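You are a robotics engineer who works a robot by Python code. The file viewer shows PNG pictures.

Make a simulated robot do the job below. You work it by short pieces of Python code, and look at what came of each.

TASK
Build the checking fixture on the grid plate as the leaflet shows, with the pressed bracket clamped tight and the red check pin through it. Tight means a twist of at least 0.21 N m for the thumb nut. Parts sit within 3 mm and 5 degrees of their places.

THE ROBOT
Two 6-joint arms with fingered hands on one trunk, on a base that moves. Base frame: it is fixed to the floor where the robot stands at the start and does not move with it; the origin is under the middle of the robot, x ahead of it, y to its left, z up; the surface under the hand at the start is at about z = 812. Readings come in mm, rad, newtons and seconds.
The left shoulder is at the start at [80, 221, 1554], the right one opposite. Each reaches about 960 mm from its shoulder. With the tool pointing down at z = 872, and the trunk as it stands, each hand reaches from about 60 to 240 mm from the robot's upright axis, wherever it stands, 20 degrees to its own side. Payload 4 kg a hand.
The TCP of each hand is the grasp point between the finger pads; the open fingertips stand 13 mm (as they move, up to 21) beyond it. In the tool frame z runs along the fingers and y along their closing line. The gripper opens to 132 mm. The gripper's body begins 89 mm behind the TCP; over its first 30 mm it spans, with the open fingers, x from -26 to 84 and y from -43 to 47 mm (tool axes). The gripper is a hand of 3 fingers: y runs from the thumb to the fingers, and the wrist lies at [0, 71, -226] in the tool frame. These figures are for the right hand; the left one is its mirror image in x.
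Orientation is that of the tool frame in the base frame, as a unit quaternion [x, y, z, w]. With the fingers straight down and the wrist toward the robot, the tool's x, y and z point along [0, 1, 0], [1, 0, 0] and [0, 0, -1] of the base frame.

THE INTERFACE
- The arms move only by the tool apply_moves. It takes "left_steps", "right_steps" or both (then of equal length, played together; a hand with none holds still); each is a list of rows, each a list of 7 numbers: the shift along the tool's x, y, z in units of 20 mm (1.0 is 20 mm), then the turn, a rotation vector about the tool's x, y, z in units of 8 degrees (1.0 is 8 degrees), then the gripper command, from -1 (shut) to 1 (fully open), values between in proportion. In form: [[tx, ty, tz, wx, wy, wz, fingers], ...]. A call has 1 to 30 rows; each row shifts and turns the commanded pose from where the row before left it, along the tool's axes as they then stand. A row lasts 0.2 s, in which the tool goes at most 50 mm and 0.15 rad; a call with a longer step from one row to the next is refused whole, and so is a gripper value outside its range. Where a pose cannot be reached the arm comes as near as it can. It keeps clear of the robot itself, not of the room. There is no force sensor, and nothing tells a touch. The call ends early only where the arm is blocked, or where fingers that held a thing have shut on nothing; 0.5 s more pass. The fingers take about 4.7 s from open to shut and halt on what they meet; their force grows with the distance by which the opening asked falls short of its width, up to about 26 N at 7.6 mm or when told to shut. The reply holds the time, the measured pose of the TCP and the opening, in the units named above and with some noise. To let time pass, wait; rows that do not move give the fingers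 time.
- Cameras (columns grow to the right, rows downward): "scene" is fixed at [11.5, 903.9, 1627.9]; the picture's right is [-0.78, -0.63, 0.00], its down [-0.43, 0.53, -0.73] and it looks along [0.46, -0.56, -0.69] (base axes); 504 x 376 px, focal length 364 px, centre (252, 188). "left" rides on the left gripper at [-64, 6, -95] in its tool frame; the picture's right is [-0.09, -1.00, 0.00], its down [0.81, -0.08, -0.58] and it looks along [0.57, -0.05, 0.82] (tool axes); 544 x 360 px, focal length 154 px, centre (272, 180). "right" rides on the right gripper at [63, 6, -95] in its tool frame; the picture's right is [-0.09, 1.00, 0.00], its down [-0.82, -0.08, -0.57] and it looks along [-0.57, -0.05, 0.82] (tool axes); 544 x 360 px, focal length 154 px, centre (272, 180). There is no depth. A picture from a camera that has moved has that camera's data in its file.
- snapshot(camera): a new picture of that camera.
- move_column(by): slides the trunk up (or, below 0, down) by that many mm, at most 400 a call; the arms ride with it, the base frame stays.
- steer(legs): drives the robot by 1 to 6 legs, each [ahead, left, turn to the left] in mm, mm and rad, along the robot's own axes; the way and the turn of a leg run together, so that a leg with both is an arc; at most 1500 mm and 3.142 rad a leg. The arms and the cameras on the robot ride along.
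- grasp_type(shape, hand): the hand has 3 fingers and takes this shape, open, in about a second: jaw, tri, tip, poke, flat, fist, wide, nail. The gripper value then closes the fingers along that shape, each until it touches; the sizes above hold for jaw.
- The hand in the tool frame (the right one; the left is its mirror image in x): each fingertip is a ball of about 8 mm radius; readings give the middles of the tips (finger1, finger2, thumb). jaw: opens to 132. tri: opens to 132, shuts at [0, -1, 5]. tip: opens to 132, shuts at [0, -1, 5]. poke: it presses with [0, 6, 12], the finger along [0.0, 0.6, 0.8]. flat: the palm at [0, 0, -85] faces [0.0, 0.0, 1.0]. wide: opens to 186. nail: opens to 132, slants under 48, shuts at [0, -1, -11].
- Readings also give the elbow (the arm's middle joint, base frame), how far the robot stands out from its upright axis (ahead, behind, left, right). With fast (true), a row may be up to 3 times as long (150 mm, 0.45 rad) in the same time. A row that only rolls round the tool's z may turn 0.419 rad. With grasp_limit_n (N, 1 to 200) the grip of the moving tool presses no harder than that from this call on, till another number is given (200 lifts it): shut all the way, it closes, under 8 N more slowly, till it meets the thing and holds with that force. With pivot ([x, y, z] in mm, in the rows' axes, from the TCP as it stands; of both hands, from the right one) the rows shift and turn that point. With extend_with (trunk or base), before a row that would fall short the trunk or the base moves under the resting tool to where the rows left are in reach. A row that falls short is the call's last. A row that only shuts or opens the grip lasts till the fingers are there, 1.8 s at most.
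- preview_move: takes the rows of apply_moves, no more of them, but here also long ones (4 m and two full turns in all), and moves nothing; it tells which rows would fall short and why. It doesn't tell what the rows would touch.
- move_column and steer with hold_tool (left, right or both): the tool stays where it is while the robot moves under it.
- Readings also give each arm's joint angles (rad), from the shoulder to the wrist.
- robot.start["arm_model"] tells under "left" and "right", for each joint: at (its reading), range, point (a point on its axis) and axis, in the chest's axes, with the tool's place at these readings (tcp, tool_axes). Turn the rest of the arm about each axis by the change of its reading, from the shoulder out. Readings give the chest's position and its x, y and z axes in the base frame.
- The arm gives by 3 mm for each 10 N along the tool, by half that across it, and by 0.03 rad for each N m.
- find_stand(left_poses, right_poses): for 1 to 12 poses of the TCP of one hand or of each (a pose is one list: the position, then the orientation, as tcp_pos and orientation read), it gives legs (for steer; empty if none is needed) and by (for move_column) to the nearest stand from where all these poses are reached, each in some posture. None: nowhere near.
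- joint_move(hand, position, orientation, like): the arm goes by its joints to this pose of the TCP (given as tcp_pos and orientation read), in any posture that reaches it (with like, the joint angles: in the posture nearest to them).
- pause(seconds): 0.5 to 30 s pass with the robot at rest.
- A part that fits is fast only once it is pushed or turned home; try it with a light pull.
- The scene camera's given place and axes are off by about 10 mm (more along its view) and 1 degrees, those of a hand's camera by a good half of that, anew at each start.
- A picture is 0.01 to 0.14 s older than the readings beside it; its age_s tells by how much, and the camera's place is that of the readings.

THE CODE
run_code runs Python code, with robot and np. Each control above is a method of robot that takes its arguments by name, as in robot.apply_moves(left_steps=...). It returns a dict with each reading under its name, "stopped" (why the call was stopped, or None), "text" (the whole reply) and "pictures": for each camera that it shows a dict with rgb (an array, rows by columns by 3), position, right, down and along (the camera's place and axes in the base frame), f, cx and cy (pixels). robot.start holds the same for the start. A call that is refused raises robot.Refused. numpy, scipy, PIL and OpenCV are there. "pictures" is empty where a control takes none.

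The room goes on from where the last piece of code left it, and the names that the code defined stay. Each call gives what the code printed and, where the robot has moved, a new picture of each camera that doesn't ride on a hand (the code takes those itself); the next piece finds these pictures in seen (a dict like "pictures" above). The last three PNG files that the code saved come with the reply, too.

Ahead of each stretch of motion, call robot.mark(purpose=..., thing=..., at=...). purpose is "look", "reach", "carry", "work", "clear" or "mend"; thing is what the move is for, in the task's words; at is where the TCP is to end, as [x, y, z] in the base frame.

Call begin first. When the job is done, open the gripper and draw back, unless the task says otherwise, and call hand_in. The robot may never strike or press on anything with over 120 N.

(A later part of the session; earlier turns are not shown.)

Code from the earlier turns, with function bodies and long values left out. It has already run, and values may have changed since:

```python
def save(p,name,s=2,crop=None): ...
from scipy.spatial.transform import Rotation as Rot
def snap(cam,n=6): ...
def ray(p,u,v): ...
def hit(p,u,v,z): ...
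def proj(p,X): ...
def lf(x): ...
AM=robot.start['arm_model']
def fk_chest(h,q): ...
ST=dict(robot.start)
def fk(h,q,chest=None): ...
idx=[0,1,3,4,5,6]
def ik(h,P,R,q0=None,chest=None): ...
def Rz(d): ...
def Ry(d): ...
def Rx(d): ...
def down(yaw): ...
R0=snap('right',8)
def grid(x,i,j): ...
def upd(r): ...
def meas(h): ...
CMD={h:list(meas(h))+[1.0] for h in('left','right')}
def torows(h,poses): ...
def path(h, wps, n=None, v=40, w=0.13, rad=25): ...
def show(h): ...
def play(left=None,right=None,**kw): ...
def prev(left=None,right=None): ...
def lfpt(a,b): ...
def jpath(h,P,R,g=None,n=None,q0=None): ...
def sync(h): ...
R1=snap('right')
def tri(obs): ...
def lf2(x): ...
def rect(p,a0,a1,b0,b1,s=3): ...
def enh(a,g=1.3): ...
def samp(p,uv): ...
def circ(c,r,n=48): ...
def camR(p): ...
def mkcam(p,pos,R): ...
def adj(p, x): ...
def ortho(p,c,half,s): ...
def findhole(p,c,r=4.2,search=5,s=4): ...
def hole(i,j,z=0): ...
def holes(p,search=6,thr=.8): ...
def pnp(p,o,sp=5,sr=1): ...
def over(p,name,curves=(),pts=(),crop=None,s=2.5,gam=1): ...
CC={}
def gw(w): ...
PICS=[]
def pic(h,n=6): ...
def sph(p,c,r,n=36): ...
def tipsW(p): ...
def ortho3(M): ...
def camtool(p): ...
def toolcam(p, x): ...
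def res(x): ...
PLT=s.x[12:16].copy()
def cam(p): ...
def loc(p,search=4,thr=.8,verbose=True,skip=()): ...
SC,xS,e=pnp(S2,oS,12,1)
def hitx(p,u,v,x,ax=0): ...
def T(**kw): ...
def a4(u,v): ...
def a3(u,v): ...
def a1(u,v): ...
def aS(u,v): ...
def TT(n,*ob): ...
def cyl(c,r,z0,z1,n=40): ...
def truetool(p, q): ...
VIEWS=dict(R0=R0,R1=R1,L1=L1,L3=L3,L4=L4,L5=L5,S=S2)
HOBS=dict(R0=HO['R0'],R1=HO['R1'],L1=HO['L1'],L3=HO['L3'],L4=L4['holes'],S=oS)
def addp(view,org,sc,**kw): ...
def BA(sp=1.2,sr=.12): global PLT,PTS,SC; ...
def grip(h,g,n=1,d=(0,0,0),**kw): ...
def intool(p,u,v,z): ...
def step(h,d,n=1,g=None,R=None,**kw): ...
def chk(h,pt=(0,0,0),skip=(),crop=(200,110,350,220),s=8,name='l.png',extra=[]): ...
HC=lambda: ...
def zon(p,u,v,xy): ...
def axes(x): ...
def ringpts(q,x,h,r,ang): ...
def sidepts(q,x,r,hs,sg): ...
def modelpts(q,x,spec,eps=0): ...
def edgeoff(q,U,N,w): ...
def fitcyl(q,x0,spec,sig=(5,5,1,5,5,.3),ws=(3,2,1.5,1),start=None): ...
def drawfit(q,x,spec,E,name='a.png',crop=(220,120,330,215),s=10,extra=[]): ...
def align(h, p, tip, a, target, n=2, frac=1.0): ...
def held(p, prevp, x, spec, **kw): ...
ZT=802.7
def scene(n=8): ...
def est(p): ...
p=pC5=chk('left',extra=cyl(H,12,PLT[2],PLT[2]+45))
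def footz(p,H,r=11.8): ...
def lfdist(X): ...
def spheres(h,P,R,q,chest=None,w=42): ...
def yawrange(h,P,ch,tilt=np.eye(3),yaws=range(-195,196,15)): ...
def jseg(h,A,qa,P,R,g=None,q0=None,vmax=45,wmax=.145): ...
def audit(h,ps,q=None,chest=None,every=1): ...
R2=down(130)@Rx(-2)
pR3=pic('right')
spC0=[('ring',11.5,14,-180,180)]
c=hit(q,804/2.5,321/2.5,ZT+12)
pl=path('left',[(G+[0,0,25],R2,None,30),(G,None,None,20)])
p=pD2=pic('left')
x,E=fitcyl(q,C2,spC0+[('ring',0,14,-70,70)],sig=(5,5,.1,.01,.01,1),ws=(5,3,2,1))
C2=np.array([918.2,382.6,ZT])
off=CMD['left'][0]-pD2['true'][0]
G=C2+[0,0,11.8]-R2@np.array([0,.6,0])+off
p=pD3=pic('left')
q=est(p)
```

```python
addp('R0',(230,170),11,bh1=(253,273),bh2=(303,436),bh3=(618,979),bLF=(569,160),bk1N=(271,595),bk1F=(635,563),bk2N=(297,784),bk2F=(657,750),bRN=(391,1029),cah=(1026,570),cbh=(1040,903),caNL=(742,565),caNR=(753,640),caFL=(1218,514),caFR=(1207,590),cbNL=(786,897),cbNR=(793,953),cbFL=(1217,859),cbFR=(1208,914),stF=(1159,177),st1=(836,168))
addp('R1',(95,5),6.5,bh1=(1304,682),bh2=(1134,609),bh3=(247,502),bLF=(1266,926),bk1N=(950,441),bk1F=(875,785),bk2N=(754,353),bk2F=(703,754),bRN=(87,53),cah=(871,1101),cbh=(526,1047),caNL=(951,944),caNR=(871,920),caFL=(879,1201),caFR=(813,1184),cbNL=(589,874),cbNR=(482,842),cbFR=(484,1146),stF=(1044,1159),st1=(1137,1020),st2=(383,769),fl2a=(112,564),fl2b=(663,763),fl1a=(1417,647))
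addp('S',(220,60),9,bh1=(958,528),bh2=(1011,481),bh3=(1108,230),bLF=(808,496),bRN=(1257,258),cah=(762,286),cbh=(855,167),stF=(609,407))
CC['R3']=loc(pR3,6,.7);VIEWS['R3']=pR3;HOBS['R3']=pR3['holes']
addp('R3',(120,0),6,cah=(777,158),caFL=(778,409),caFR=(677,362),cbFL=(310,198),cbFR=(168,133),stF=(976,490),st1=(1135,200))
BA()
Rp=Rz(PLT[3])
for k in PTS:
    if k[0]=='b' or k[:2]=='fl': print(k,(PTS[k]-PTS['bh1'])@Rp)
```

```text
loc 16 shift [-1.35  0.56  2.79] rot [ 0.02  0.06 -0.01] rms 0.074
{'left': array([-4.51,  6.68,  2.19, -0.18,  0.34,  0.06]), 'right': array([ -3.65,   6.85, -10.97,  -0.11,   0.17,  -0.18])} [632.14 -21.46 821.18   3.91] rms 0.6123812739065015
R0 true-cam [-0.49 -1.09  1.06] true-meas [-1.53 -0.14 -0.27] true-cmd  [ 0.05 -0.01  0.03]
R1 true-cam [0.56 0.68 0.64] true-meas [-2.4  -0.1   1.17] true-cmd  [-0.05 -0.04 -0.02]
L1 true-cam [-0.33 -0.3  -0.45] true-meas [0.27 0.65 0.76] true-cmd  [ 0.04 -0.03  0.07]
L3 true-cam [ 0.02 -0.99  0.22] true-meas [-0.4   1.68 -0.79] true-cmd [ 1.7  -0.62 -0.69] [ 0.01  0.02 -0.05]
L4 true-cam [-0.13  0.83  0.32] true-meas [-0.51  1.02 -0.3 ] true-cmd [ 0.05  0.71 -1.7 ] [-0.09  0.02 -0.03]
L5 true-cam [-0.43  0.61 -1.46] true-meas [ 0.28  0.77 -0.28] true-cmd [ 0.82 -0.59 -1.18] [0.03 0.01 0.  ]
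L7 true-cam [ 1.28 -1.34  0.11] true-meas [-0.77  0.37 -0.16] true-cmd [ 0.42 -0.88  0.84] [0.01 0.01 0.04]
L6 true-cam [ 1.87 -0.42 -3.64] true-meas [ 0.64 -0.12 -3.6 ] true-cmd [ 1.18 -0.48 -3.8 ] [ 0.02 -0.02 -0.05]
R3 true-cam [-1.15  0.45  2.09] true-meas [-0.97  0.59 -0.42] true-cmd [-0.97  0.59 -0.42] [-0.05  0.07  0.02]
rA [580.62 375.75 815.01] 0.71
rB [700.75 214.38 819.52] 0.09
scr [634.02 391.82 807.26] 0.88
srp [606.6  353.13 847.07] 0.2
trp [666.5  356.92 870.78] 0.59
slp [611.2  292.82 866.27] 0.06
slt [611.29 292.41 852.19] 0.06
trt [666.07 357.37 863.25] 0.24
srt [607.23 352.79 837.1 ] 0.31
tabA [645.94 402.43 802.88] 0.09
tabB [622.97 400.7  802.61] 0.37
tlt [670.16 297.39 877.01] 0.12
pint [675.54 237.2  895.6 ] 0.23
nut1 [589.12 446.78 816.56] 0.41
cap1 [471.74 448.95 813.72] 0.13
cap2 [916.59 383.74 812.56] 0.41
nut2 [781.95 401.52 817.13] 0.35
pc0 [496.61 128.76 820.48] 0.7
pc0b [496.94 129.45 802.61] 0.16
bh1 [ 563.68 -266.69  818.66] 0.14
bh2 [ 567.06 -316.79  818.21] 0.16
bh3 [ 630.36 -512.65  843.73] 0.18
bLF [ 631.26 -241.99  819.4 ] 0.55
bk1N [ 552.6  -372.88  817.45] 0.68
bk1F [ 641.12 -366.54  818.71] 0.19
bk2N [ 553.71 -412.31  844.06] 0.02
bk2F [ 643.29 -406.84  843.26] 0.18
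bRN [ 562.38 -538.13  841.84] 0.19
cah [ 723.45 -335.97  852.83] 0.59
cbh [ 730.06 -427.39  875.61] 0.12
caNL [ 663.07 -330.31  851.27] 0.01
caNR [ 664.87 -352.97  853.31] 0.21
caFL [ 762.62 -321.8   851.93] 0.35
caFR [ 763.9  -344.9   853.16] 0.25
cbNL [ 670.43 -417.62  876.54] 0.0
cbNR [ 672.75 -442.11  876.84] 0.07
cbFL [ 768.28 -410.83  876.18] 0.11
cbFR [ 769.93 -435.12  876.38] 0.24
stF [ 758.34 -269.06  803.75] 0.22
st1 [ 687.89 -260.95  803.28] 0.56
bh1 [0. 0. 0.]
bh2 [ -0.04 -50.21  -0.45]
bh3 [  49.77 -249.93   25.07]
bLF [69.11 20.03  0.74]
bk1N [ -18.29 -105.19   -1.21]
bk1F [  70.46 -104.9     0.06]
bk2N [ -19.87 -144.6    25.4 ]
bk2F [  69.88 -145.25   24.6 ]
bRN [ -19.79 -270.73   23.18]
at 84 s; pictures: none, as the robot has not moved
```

```python
def rot(a,t): return Rot.from_rotvec(np.array(a)*t).as_matrix()
Z0={}
for h in('left','right'):
    m=AM[h];R=np.eye(3);ax=[]
    for i in range(7):
        a=np.array(m['axis'][i],float);n=np.linalg.norm(a);ax.append(R@a/max(n,1e-9))
        if n>.5: R=R@rot(a/n,-m['at'][i])
    p,T_,pts=fk_chest(h,np.zeros(7));Z0[h]=dict(ax=ax,pts=pts,T=ortho3(T_),w=ortho3(T_).T@(pts[5]-p))
def ang(a,u,v):
    u=u-a*(a@u);v=v-a*(a@v);return np.arctan2(a@np.cross(u,v),u@v)
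def aik(h,P,R,ch):
    z=Z0[h];ax=z['ax'];pt=z['pts'];W=np.array(P)+R@z['w']-ch
    q1=ang(ax[0],np.array([1.,0,0]),W-pt[1]);R1_=rot(ax[0],q1);d=R1_.T@(W-pt[1]);D=np.linalg.norm(d)
    u=pt[3]-pt[1];f=pt[5]-pt[3];lu=np.linalg.norm(u);lf_=np.linalg.norm(f);c=(D*D-lu*lu-lf_*lf_)/(2*lu*lf_)
    if c>1: return None
    q4=np.arccos(c)-ang(ax[3],u,f);q2=ang(ax[1],u+rot(ax[3],q4)@f,d)
    M=(R1_@rot(ax[1],q2)@rot(ax[3],q4)).T@R@z['T'].T;t=M@ax[6]
    q6=-np.arccos(np.clip(t@ax[4]*np.sign(ax[4]@ax[6]),-1,1));q5=ang(ax[4],rot(ax[5],q6)@ax[6],t)
    M2=(rot(ax[4],q5)@rot(ax[5],q6)).T@M;q7=ang(ax[6],ax[5],M2@ax[5])
    return np.array([q1,q2,0,q4,q5,q6,q7])
def margin(h,P,R,ch):
    q=aik(h,P,R,np.array(ch,float))
    if q is None: return -1
    rg=np.array(AM[h]['range']);return min(np.minimum(q-rg[:,0],rg[:,1]-q)[idx].min(),(q[3]-.4)*.5)
print(aik('left',*meas('left'),np.array(ST['chest position'])),ST['left_joint angles']);print(aik('right',*meas('right'),np.array(ST['chest position'])),ST['right_joint angles'])
BC=PTS['bh1']+Rp@np.array([25,-125,12]);print(BC)
sets={'A94':[([720,-336,850],94),([720,-336,890],94),(hole(3,4,42),94),(hole(3,4,90),94)],'A-86':[([720,-336,850],-86),([720,-336,890],-86),(hole(3,4,42),-86),(hole(3,4,90),-86)],
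'B94':[([735,-427,875],94),([735,-427,915],94),(hole(0,1,67),-86),(hole(0,1,115),-86)],'B-86':[([735,-427,875],-86),([735,-427,915],-86),(hole(0,1,67),94),(hole(0,1,115),94)],
'br':[(BC,184),(BC+[0,0,100],184),(PLT[:3]+[0,0,45],184),(PLT[:3]+[0,0,110],184)]}
for bx in(227,120):
  for by in(-260,-110,38,150,260):
    for bz in(1424,1500,1570):
        print(bx,by,bz,{k:round(float(min(margin('right',P,down(y),[bx,by,bz]) for P,y in v)),2) for k,v in sets.items()},'j6',[None if aik('right',P,down(y),np.array([bx,by,bz])) is None else round(aik('right',P,down(y),np.array([bx,by,bz]))[6],1) for P,y in sets['br'][::2]])
```

```text
[ 0.29  0.74  0.    0.55  0.69 -1.1   1.72] [0.291, 0.709, 0.0, 0.618, 0.675, -1.127, 1.747]
[ 0.04  0.34  0.    1.79 -0.58 -1.69 -2.34] [0.04, 0.339, 0.0, 1.803, -0.579, -1.693, -2.34]
[ 597.13 -389.69  830.66]
227 -260 1424 {'A94': -1.0, 'A-86': 0.11, 'B94': 0.04, 'B-86': -0.4, 'br': 0.15} j6 [np.float64(-2.8), np.float64(-2.1)]
227 -260 1500 {'A94': -1.0, 'A-86': -1.0, 'B94': 0.2, 'B-86': -0.22, 'br': 0.21} j6 [np.float64(-2.7), np.float64(-2.0)]
227 -260 1570 {'A94': -1.0, 'A-86': -1.0, 'B94': 0.36, 'B-86': -0.02, 'br': 0.08} j6 [np.float64(-2.6), np.float64(-1.7)]
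227 -110 1424 {'A94': -0.09, 'A-86': 0.07, 'B94': 0.25, 'B-86': -0.4, 'br': 0.19} j6 [np.float64(2.7), np.float64(-2.3)]
227 -110 1500 {'A94': -1.0, 'A-86': 0.23, 'B94': 0.41, 'B-86': -0.22, 'br': 0.24} j6 [np.float64(2.7), np.float64(-2.2)]
227 -110 1570 {'A94': -1.0, 'A-86': 0.11, 'B94': 0.4, 'B-86': -0.05, 'br': 0.31} j6 [np.float64(2.6), np.float64(-2.1)]
227 38 1424 {'A94': -0.15, 'A-86': -0.1, 'B94': 0.09, 'B-86': -0.2, 'br': 0.3} j6 [np.float64(2.3), np.float64(-2.6)]
227 38 1500 {'A94': 0.03, 'A-86': 0.08, 'B94': 0.27, 'B-86': -0.03, 'br': 0.38} j6 [np.float64(2.1), np.float64(-2.5)]
227 38 1570 {'A94': 0.17, 'A-86': 0.22, 'B94': 0.33, 'B-86': 0.05, 'br': 0.46} j6 [np.float64(2.0), np.float64(-2.4)]
227 150 1424 {'A94': -0.07, 'A-86': -0.14, 'B94': -0.17, 'B-86': -0.12, 'br': -0.04} j6 [np.float64(2.1), np.float64(-3.0)]
227 150 1500 {'A94': 0.09, 'A-86': 0.06, 'B94': 0.0, 'B-86': -1.0, 'br': -0.02} j6 [np.float64(1.9), np.float64(-3.0)]
227 150 1570 {'A94': 0.26, 'A-86': -1.0, 'B94': 0.16, 'B-86': -1.0, 'br': 0.0} j6 [np.float64(1.8), np.float64(-3.0)]
227 260 1424 {'A94': 0.07, 'A-86': -0.06, 'B94': -0.37, 'B-86': -1.0, 'br': 0.15} j6 [np.float64(1.9), np.float64(2.8)]
227 260 1500 {'A94': 0.23, 'A-86': -1.0, 'B94': -0.2, 'B-86': -1.0, 'br': 0.21} j6 [np.float64(1.8), np.float64(2.7)]
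227 260 1570 {'A94': 0.07, 'A-86': -1.0, 'B94': -1.0, 'B-86': -1.0, 'br': 0.1} j6 [np.float64(1.5), np.float64(2.7)]
120 -260 1424 {'A94': -1.0, 'A-86': -1.0, 'B94': 0.18, 'B-86': -0.23, 'br': 0.04} j6 [np.float64(-2.9), np.float64(-2.2)]
120 -260 1500 {'A94': -1.0, 'A-86': -1.0, 'B94': 0.25, 'B-86': -0.04, 'br': 0.05} j6 [np.float64(-2.9), np.float64(-1.9)]
120 -260 1570 {'A94': -1.0, 'A-86': -1.0, 'B94': -1.0, 'B-86': -1.0, 'br': -1.0} j6 [np.float64(-2.8), None]
120 -110 1424 {'A94': -1.0, 'A-86': 0.18, 'B94': 0.31, 'B-86': -0.24, 'br': 0.1} j6 [np.float64(2.8), np.float64(-2.5)]
120 -110 1500 {'A94': -1.0, 'A-86': -1.0, 'B94': 0.29, 'B-86': -0.08, 'br': 0.14} j6 [np.float64(2.8), np.float64(-2.4)]
120 -110 1570 {'A94': -1.0, 'A-86': -1.0, 'B94': 0.07, 'B-86': -1.0, 'br': 0.19} j6 [np.float64(2.7), np.float64(-2.2)]
120 38 1424 {'A94': 0.05, 'A-86': 0.08, 'B94': 0.08, 'B-86': -0.1, 'br': 0.18} j6 [np.float64(2.4), np.float64(-2.8)]
120 38 1500 {'A94': -0.06, 'A-86': 0.05, 'B94': 0.21, 'B-86': -1.0, 'br': 0.23} j6 [np.float64(2.3), np.float64(-2.7)]
120 38 1570 {'A94': -1.0, 'A-86': -1.0, 'B94': -1.0, 'B-86': -1.0, 'br': 0.3} j6 [np.float64(2.2), np.float64(-2.6)]
120 150 1424 {'A94': 0.08, 'A-86': 0.03, 'B94': -0.1, 'B-86': -1.0, 'br': -0.09} j6 [np.float64(2.2), np.float64(-3.1)]
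120 150 1500 {'A94': 0.16, 'A-86': -1.0, 'B94': -1.0, 'B-86': -1.0, 'br': -0.08} j6 [np.float64(2.1), np.float64(-3.1)]
120 150 1570 {'A94': -1.0, 'A-86': -1.0, 'B94': -1.0, 'B-86': -1.0, 'br': -0.07} j6 [np.float64(1.9), np.float64(-3.1)]
120 260 1424 {'A94': 0.17, 'A-86': -1.0, 'B94': -1.0, 'B-86': -1.0, 'br': 0.09} j6 [np.float64(2.0), np.float64(2.9)]
120 260 1500 {'A94': -1.0, 'A-86': -1.0, 'B94': -1.0, 'B-86': -1.0, 'br': 0.13} j6 [np.float64(1.8), np.float64(2.8)]
120 260 1570 {'A94': -1.0, 'A-86': -1.0, 'B94': -1.0, 'B-86': -1.0, 'br': -1.0} j6 [None, np.float64(2.8)]
at 84 s; pictures: none, as the robot has not moved
```

```python
print('right wall',hit(SC,1040/3,655/3,0),hit(SC,1400/3,765/3,0))
H=hole(2,4);RP=down(110)@Rx(-2)
E_=H+[0,0,29+12.5+55]-RP@np.array([0,1.5,0])
robot.mark(purpose='carry',thing='the green cap for the short rest',at=[float(E_[0]),float(E_[1]),854.])
P=CMD['left'][0]
pl=path('left',[(P+[0,0,16],None,None,8),([885,425,880],None,None,30),([780,430,920],None,None),([690,385,945],None,None),([650,290,948],None,None),(E_+[-5,60,25],RP,None),(E_,None,None,25)]);audit('left',pl,every=2)
pr=path('right',[([600,-360,1000],None,None)],n=len(pl));prev(pl,pr)
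```

```text
right wall [ 472.78 -586.96    0.  ] [-164.43 -773.95    0.  ]
0 [920. 382. 825.] tilt 1 [ 0.29  0.7   0.66  0.67 -1.16  1.76] e 0.0 leaf 29 zmin 811
2 [907. 398. 851.] tilt 1 [ 0.33  0.63  0.86  0.64 -1.28  1.82] e 0.0 leaf 30 zmin 837
4 [869. 426. 886.] tilt 1 [ 0.39  0.52  1.15  0.63 -1.46  1.87] e 0.0 leaf 44 zmin 872
6 [796. 429. 914.] tilt 1 [ 0.46  0.34  1.52  0.64 -1.65  1.93] e 0.0 leaf 43 zmin 900
8 [728. 404. 935.] tilt 1 [ 0.47  0.16  1.82  0.66 -1.76  2.  ] e 0.0 leaf 75 zmin 920
10 [677. 353. 946.] tilt 1 [ 0.41  0.    2.05  0.65 -1.78  2.09] e 0.0 leaf 120 zmin 932
12 [650. 281. 948.] tilt 1 [ 0.23 -0.12  2.19  0.6  -1.71  2.21] e 0.0 leaf 150 zmin 934
14 [649. 203. 945.] tilt 1 [ 0.   -0.13  2.18  0.56 -1.66  2.27] e 0.0 leaf 151 zmin 931
16 [648. 126. 943.] tilt 2 [-0.23 -0.09  2.14  0.53 -1.62  2.32] e 0.0 leaf 154 zmin 929
18 [651.  76. 927.] tilt 1 [-0.36 -0.05  2.05  0.48 -1.53  2.38] e 0.0 leaf 146 zmin 913
19 [652.  54. 918.] tilt 1 [-0.42 -0.03  2.    0.46 -1.48  2.42] e 0.0 leaf 142 zmin 903
every row is in reach
left fingertips at the last pose, as now bent (base frame): [[660.0, 73.0, 911.0], [637.0, 66.0, 911.0], [660.0, 37.0, 912.0]]
right fingertips at the last pose, as now bent (base frame): [[556.0, -302.0, 993.0], [577.0, -290.0, 993.0], [641.0, -425.0, 994.0]]
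at 84 s; pictures: scene
```

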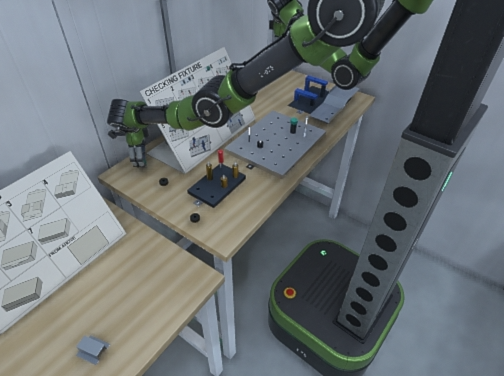

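```python
r=play(pl,pr);p=pD4=chk('left',[0,1.5,12.5],extra=cyl(H,12,PLT[2],PLT[2]+20),crop=(200,90,350,200));print(H)
pR4=pic('right');over(loc(pR4),'r.png',HC())
```

```text
left tcp [655.   53.8 914.7] err [ 2.51  0.14 -2.92] rot err [-0.28  0.17  0.29] w 21.9 q [-0.421, -0.033, 0.0, 1.997, 0.461, -1.471, 2.421] chest [228.6, 38.9, 1423.2] t 89.4
right tcp [ 602.5 -360.3  998.8] err [ 2.5 -0.3 -1.2] rot err [-0.03  0.11 -0.  ] w 131.8 q [0.417, -0.124, 0.0, 2.349, -0.387, -1.625, -2.655] chest [228.6, 38.9, 1423.2] t 89.4
loc 12 shift [-0.37 -1.89 -1.01] rot [-0.02  0.05  0.08] rms 0.095
true [652.55  53.95 915.23] true-cmd [ 0.06  0.29 -2.39] pt [651.83  55.68 902.78] tips [[-12.0, 16.4, 3.6], [12.0, 18.0, 5.9], [0.3, -17.4, 2.2]]
[651.98  55.06 821.18]
loc 9 shift [ 0.39 -0.23  0.99] rot [-0.03 -0.03  0.09] rms 0.107
at 89 s; pictures: scene, l.png, r.png
```

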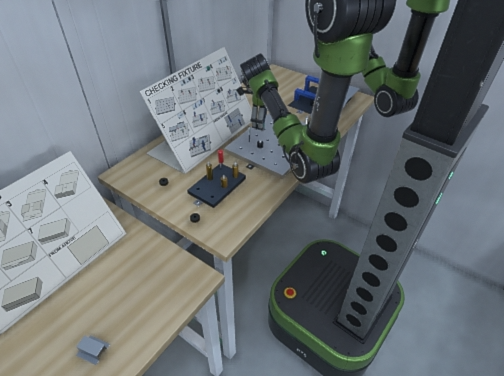

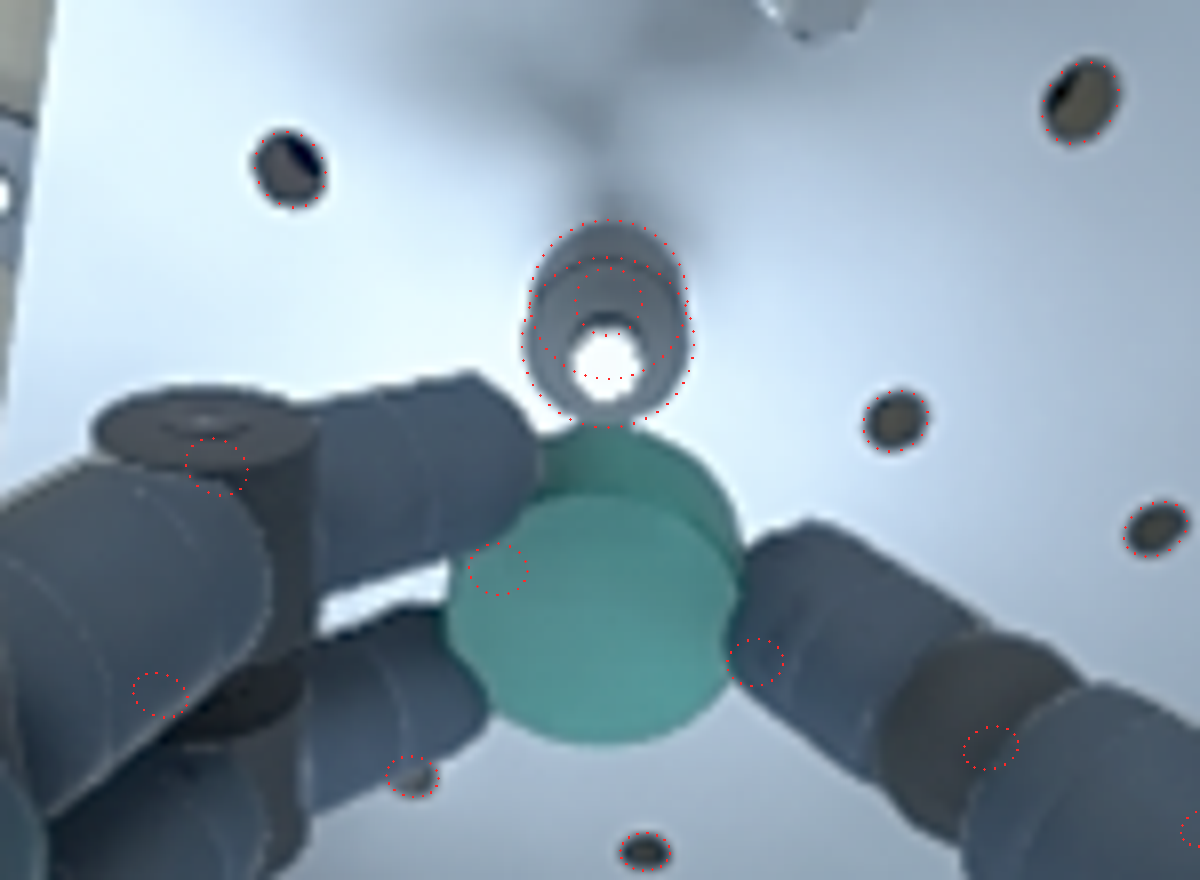

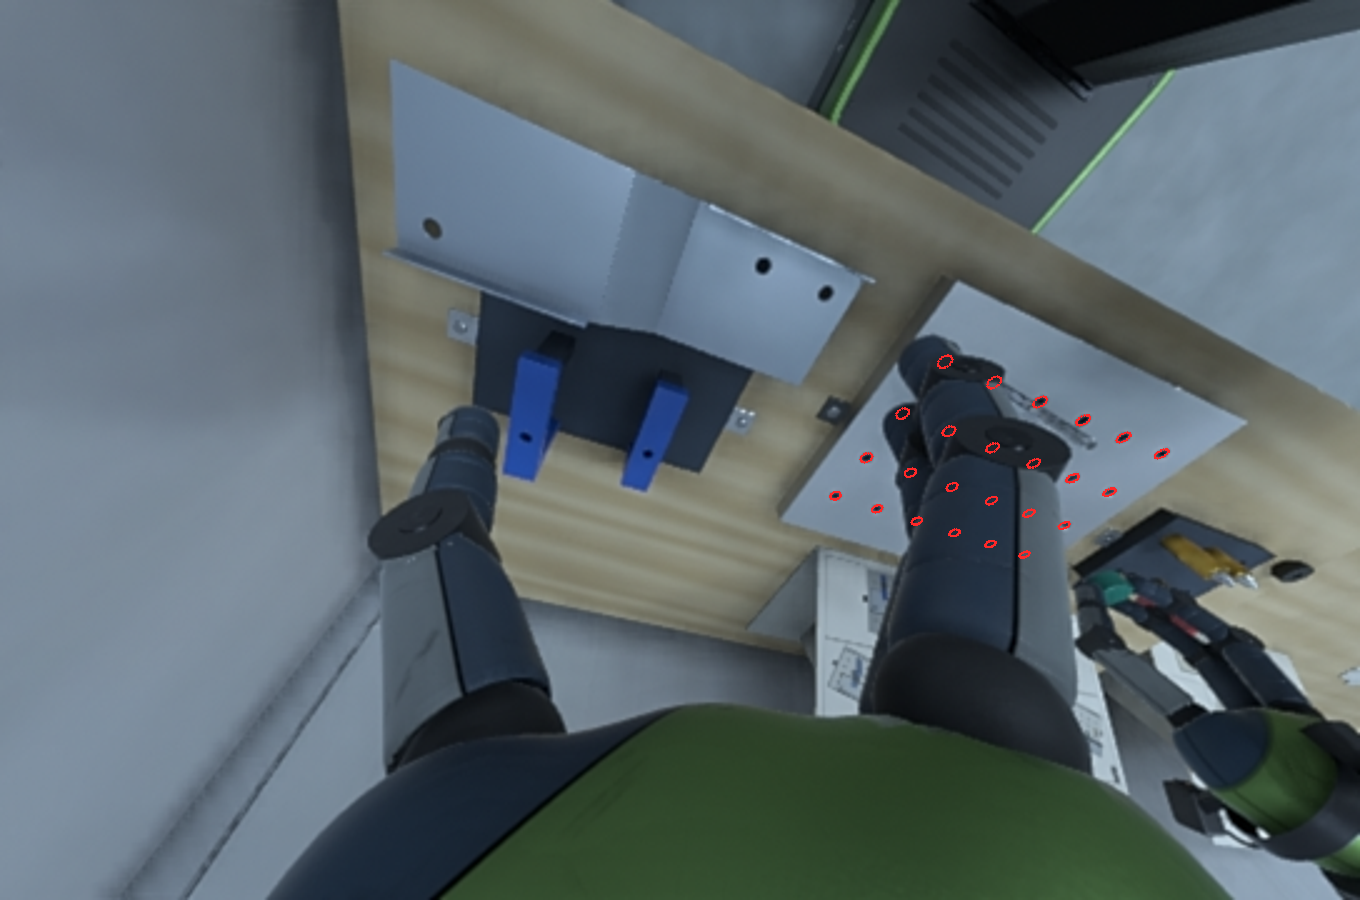

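```python
q=pD4['loc'];P,R=pD4['true']
spC=[('ring',12,13.5,-20,65),('ring',11.8,13.6,120,215),('ring',11.5,13.9,-100,-80),('ring',0.3,13.8,-25,70)]
for zz in(11,12,13):
    x,E=fitcyl(q,P+R@np.array([0,1.5,zz]),spC,sig=(5,5,.1,5,5,.3));bb,a=axes(x);print(x,'tool',R.T@(bb-P),bb-H)
x,E=fitcyl(q,P+R@np.array([0,1.5,12]),spC,sig=(5,5,.1,5,5,.3));drawfit(q,x,spC,E)
P3,R3=pD3['true'];print(fitcyl(pD3['loc'],P3+R3@np.array([0,1.5,12]),spC,sig=(5,5,.1,5,5,.3))[0])
```

```text
[651.92  55.62 904.28  -5.21   0.5    0.39] tool [-0.05  1.45 11.  ] [-0.06  0.55 83.11]
[651.41  55.36 903.28  -5.4    0.48   0.56] tool [ 0.51  1.36 12.  ] [-0.56  0.3  82.11]
[650.9   55.14 902.28  -5.69   0.41   0.75] tool [ 1.05  1.3  13.  ] [-1.07  0.08 81.11]
[918.69 383.68 802.74  -1.69   0.93   0.6 ]
at 89 s; pictures: a.png
```

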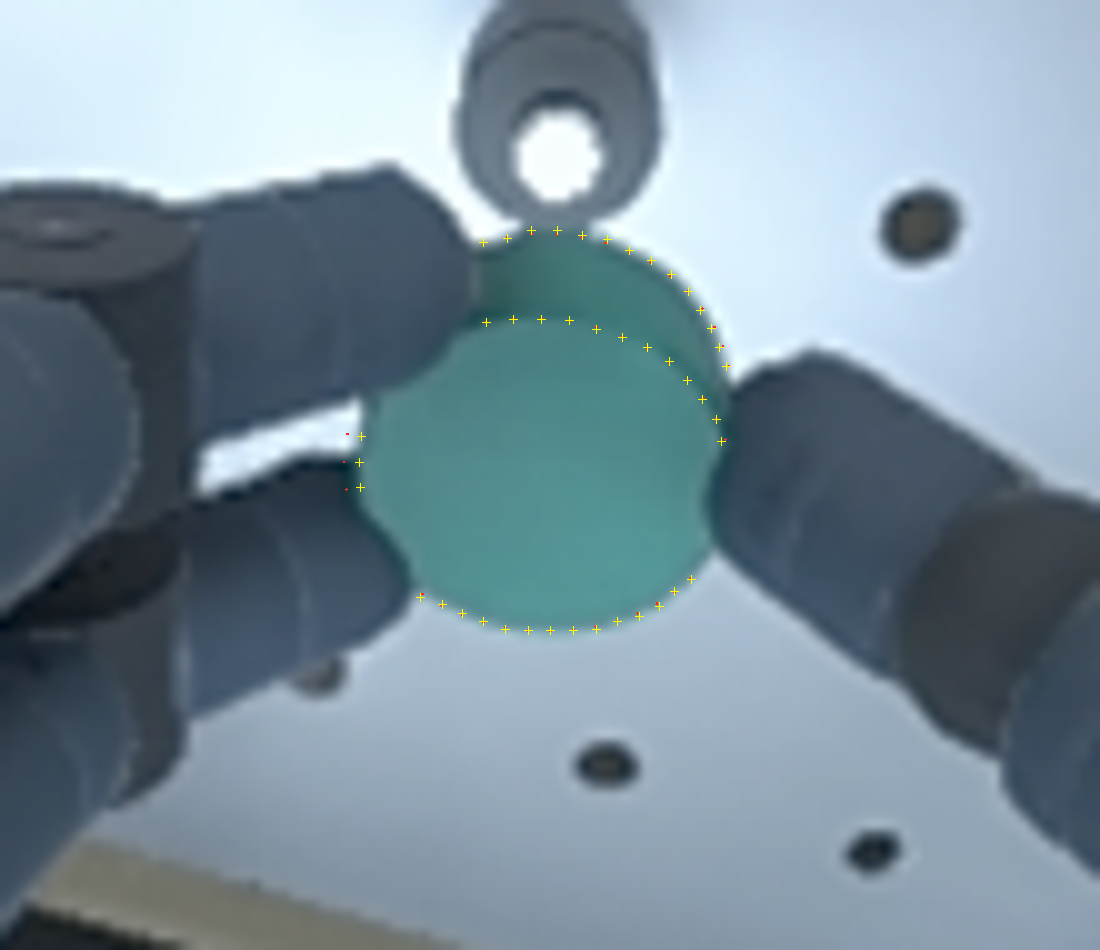

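```python
x,E=fitcyl(q,P+R@np.array([0,1.5,11.2]),spC,sig=(5,5,.1,5,5,.3));bb,a=axes(x)
r=align('left',pD4,bb,a,H+[0,0,30],5,frac=.7);p=pD5=chk('left',extra=cyl(H,12,PLT[2],PLT[2]+20));x,E=held(p,pD4,x,spC,sig=(5,5,.1,5,5,.3));bb,a=axes(x);print(x,bb-H)
```

```text
left tcp [654.8  53.1 861.6] err [ 1.44  0.02 -3.04] rot err [ 0.11  0.24 -0.11] w 21.9 q [-0.41, -0.019, 0.0, 1.829, 0.489, -1.398, 2.368] chest [228.7, 38.9, 1423.2] t 90.8
loc 13 shift [-2.29 -0.59 -0.7 ] rot [ 0.01 -0.03  0.05] rms 0.114
true [653.26  53.44 862.19] true-cmd [-0.1   0.36 -2.45] pt [653.26  53.44 862.19] tips [[-12.0, 16.4, 3.6], [12.0, 18.0, 5.9], [0.3, -17.4, 2.2]]
[652.12  55.29 851.13  -2.95  -0.38   0.68] [ 0.14  0.23 29.95]
at 91 s; pictures: scene, l.png
```

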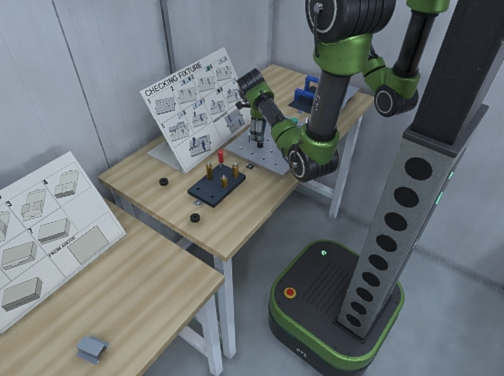

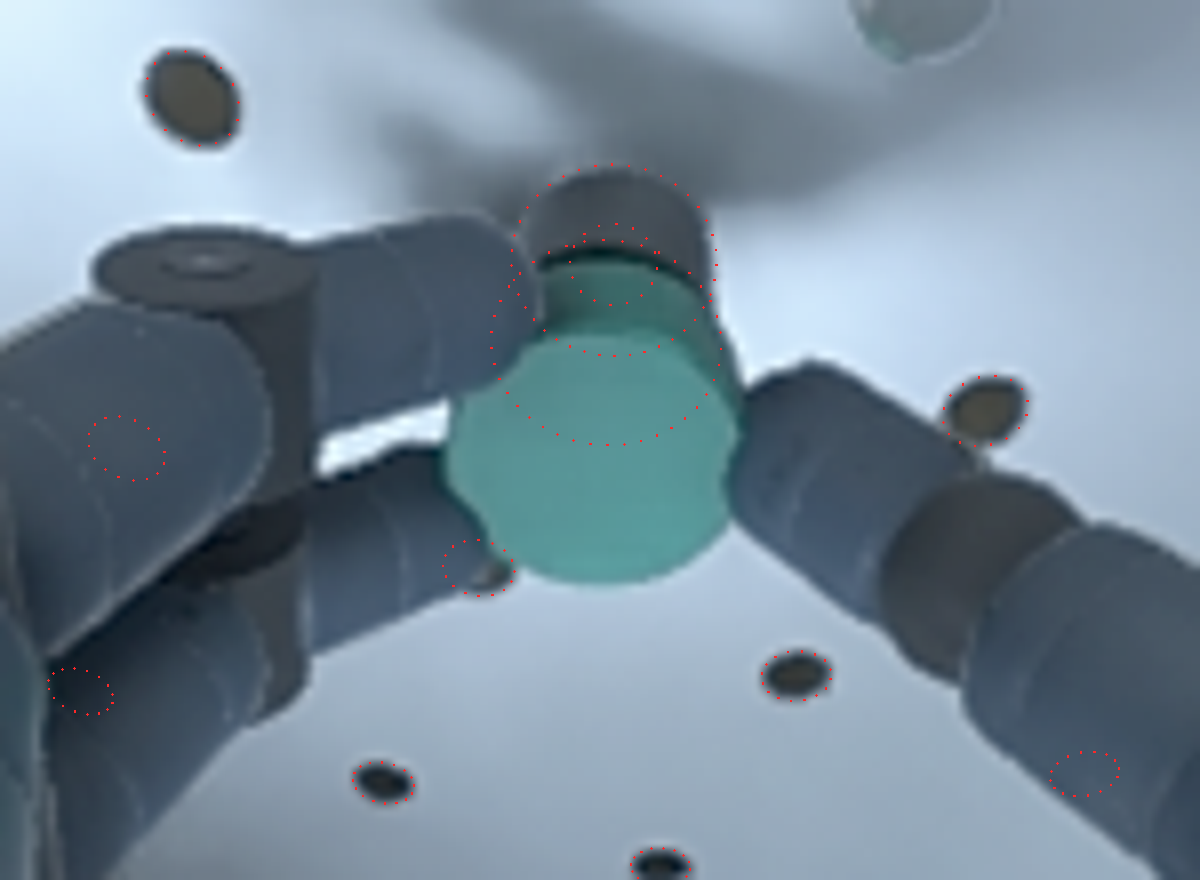

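```python
robot.mark(purpose='work',thing='press the green cap home on the short rest',at=[653.,53.,852.])
r=step('left',[-.2,-.1,-10],4);p=chk('left',[0,1.4,11.2],extra=cyl(H,14,PLT[2]+20,PLT[2]+32),name='a.png');print(footz(p,H))
if p['true'][0][2]<856.5:
    r=step('left',[0,0,-9],3);p=chk('left',[0,1.4,11.2],extra=cyl(H,14,PLT[2]+20,PLT[2]+32));print(footz(p,H))
```

```text
left tcp [654.8  53.  853.7] err [ 1.64  0.02 -0.94] rot err [ 0.13  0.13 -0.11] w 21.9 q [-0.412, -0.023, 0.0, 1.81, 0.49, -1.377, 2.36] chest [228.9, 38.9, 1423.2] t 91.8
loc 13 shift [-0.93 -2.06 -0.47] rot [ 0.03 -0.04  0.01] rms 0.129
true [652.93  52.98 854.8 ] true-cmd [-0.23 -0.01  0.16] pt [651.58  54.74 843.73] tips [[-11.0, 14.7, 4.2], [12.0, 18.0, 5.9], [0.3, -17.4, 2.2]]
1.5104900505619432
left tcp [656.8  53.6 849.7] err [3.64 0.62 4.06] rot err [ 0.15  0.01 -0.12] w 22.7 q [-0.412, -0.021, 0.0, 1.794, 0.49, -1.361, 2.349] chest [227.4, 39.4, 1424.3] t 92.8
loc 11 shift [-2.92 -1.01 -0.86] rot [-0.   -0.04  0.05] rms 0.099
true [653.29  52.93 850.4 ] true-cmd [ 0.13 -0.06  4.76] pt [651.98  54.67 839.33] tips [[-11.0, 14.7, 4.2], [12.0, 18.0, 5.9], [-0.1, -17.1, 1.7]]
1.477819095636501
at 93 s; pictures: scene, a.png, l.png
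```

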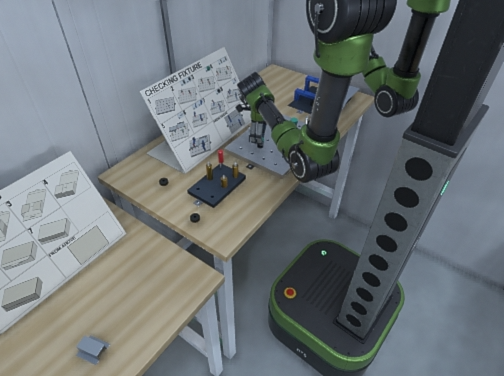

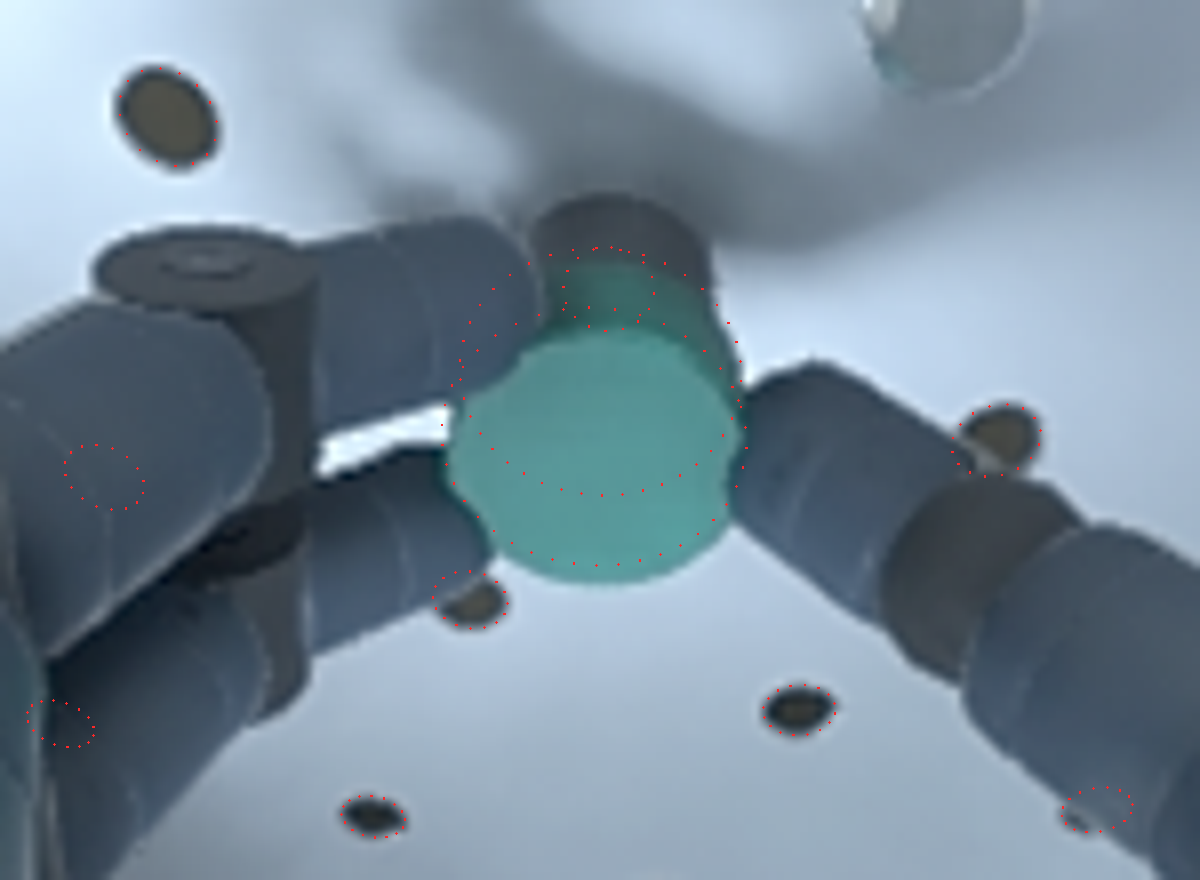

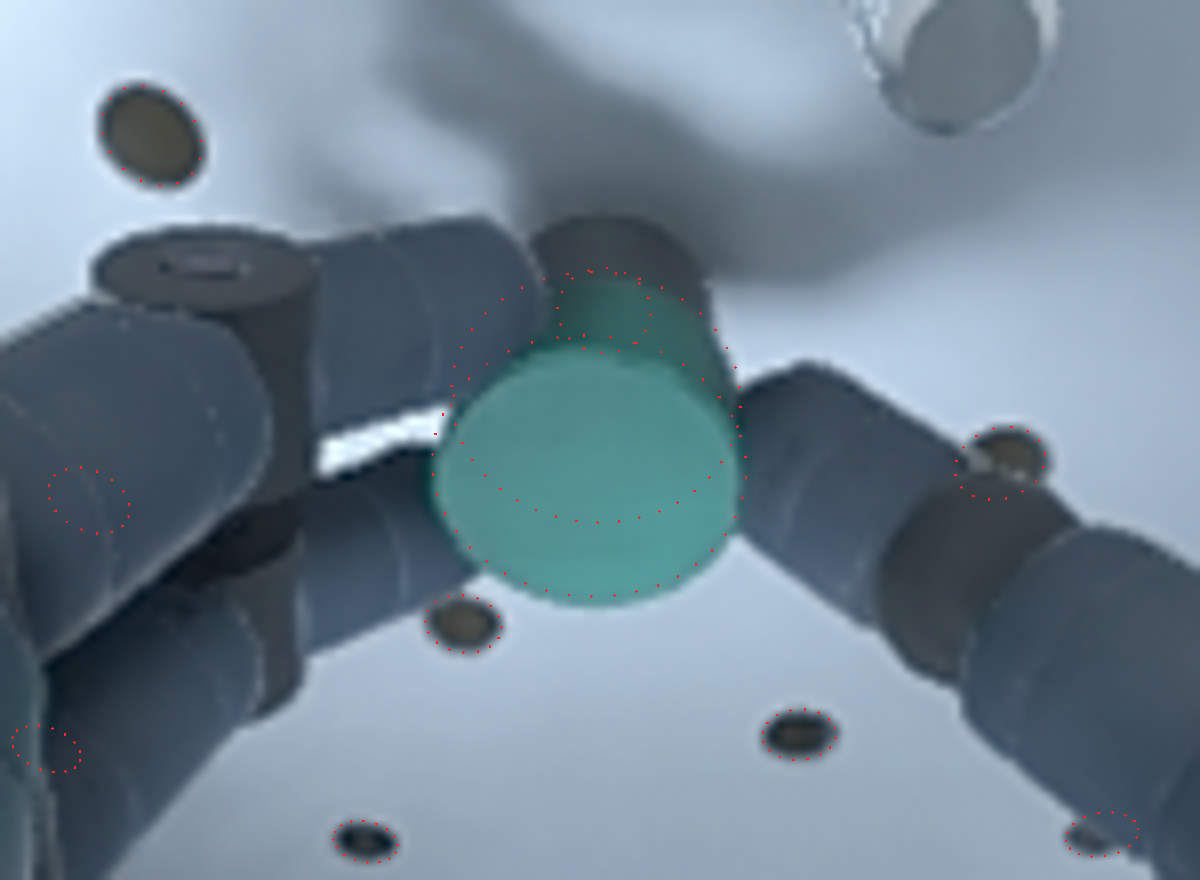

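```python
def capz(p,H,z):
    q=p['loc'];out=[];x=np.r_[H+[0,0,z],0,0,0]
    for sp in([('ring',.3,14.1,-10,35)],[('ring',11.8,13.9,155,205)]):
        U=proj(q,modelpts(q,x,sp));Tn=proj(q,modelpts(q,x,sp,.2))-U;Tn/=np.linalg.norm(Tn,axis=1)[:,None];N=Tn[:,::-1]*[1,-1]
        d,g=edgeoff(q,U,N,3);k=((proj(q,modelpts(q,x+[0,0,1,0,0,0],sp))-U)*N).sum(1);out.append(round(float(np.median(d/k)),2))
    return out
print('tall ref',[capz(pp,hole(1,1),45) for pp in PICS if 'loc' in pp and pp['id']>pC5['id'] and pp['id']<pC5['id']+5]);print('short',capz(PICS[-2],H,20),capz(PICS[-1],H,20))
r=grip('left',gw(33),1,d=(0,0,7));p=chk('left',extra=cyl(H,14,PLT[2]+20,PLT[2]+32),name='a.png');print(capz(p,H,20),footz(p,H))
off=CMD['left'][0]-p['true'][0];Rq=down(110)@Rx(-3);G=H+[0,0,32+13]-Rq@np.array([0,3.5,0])+off
r=play(path('left',[(G+[0,0,4],Rq,None,10)]));r=grip('left',-1,1)
r=play(path('left',[(G+[0,0,-11],Rq,None,4)]));p=chk('left',extra=cyl(H,14,PLT[2]+20,PLT[2]+32));print(capz(p,H,20),footz(p,H))
```

```text
tall ref [[2.19, 4.14], [-0.94, 0.74], [-0.72, 0.83], [0.26, 2.39]]
short [2.49, 3.49] [0.63, 1.98]
left tcp [653.9  52.3 851.6] err [ 0.74 -0.68 -1.04] rot err [ 0.11  0.24 -0.11] w 28.2 q [-0.412, -0.023, 0.0, 1.799, 0.49, -1.368, 2.354] chest [228.9, 39.7, 1425.2] t 93.6
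loc 12 shift [-1.33 -1.78 -0.71] rot [-0.02  0.05  0.06] rms 0.144
true [653.21  52.7  851.06] true-cmd [ 0.05 -0.28 -1.58] pt [653.21  52.7  851.06] tips [[-11.3, 19.0, 5.1], [12.4, 22.3, 5.7], [-0.6, -21.6, 2.8]]
[1.25, 2.17] 1.444437898749109
left tcp [654.7  50.8 870. ] err [ 1.58 -1.26 -1.57] rot err [0.02 0.05 0.06] w 32.3 q [-0.436, -0.047, 0.0, 1.88, 0.449, -1.363, 2.372] chest [228.4, 39.7, 1425.4] t 94.6
left tcp [654.9  50.7 869.9] err [ 1.78 -1.36 -1.67] rot err [ 0.01  0.06 -0.08] w 0.4 q [-0.436, -0.047, 0.0, 1.88, 0.449, -1.363, 2.372] chest [228.5, 39.7, 1425.4] t 96.6
left tcp [654.5  52.4 865.1] err [1.38 0.34 8.53] rot err [-0.17 -0.21  0.03] w 0.4 q [-0.431, -0.049, 0.0, 1.862, 0.454, -1.346, 2.356] chest [225.9, 39.8, 1424.4] t 98.0
loc 13 shift [-2.13  0.42 -0.72] rot [-0.04  0.04 -0.06] rms 0.063
true [652.97  53.16 864.9 ] true-cmd [-0.16  1.1   8.33] pt [652.97  53.16 864.9 ] tips [[-11.5, 0.1, 1.7], [12.5, -0.6, 1.7], [0.4, -1.1, 0.0]]
[1.54, 0.58] 1.4307156648580606
at 98 s; pictures: scene, a.png, l.png
```

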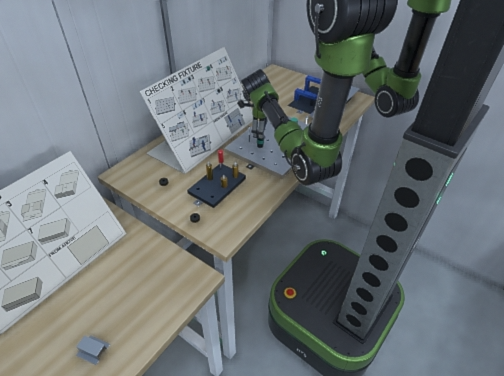

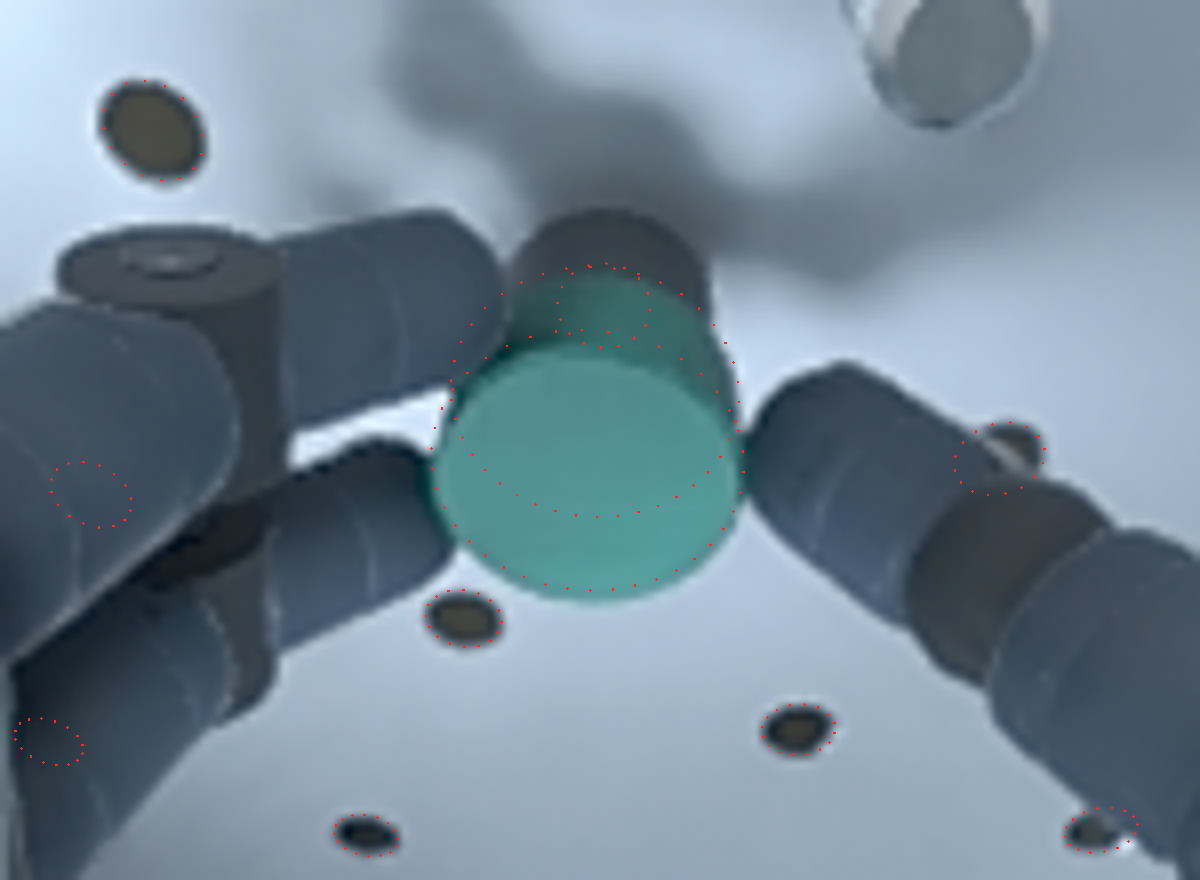

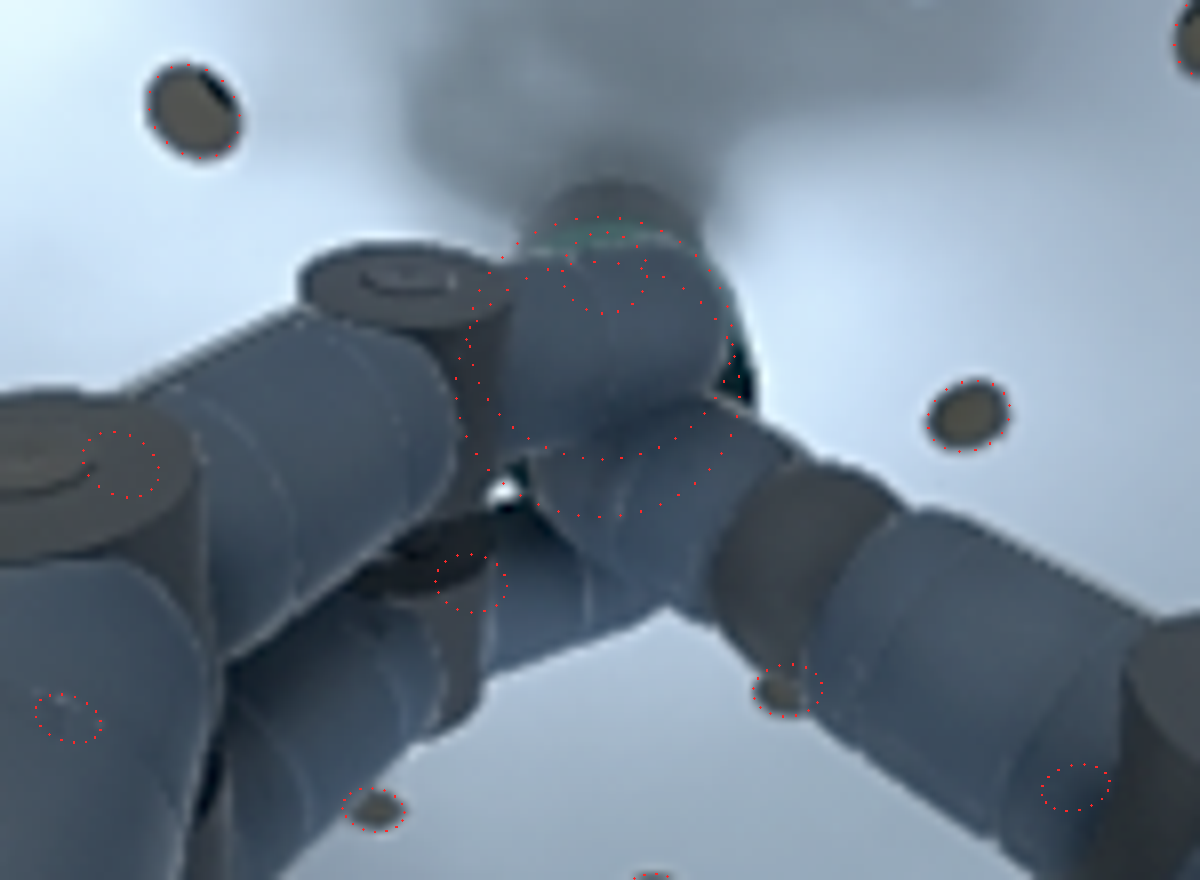

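```python
pR=pic('right',10);qR=loc(pR);u=proj(qR,H+[0,0,20]);print(u)
over(qR,'a.png',cyl(H,14,PLT[2]+20,PLT[2]+32,24)+[circ(H,12,24)],crop=(u[0]-30,u[1]-25,u[0]+30,u[1]+25),s=18,gam=.7)
S=scene(12);u=proj(S,H+[0,0,20]);over(S,'b.png',cyl(H,14,PLT[2]+20,PLT[2]+32,24)+[circ(H,12,24)],crop=(u[0]-20,u[1]-20,u[0]+20,u[1]+15),s=25,gam=.7)
over(p['loc'],'c.png',cyl(H,14,PLT[2]+20,PLT[2]+32)+[circ(H,12)],crop=(250,125,305,185),s=16,gam=.55)
```

```text
loc 9 shift [-0.47  0.11  0.67] rot [-0.   -0.01  0.04] rms 0.103
[416.6  211.33]
at 98 s; pictures: a.png, b.png, c.png
```

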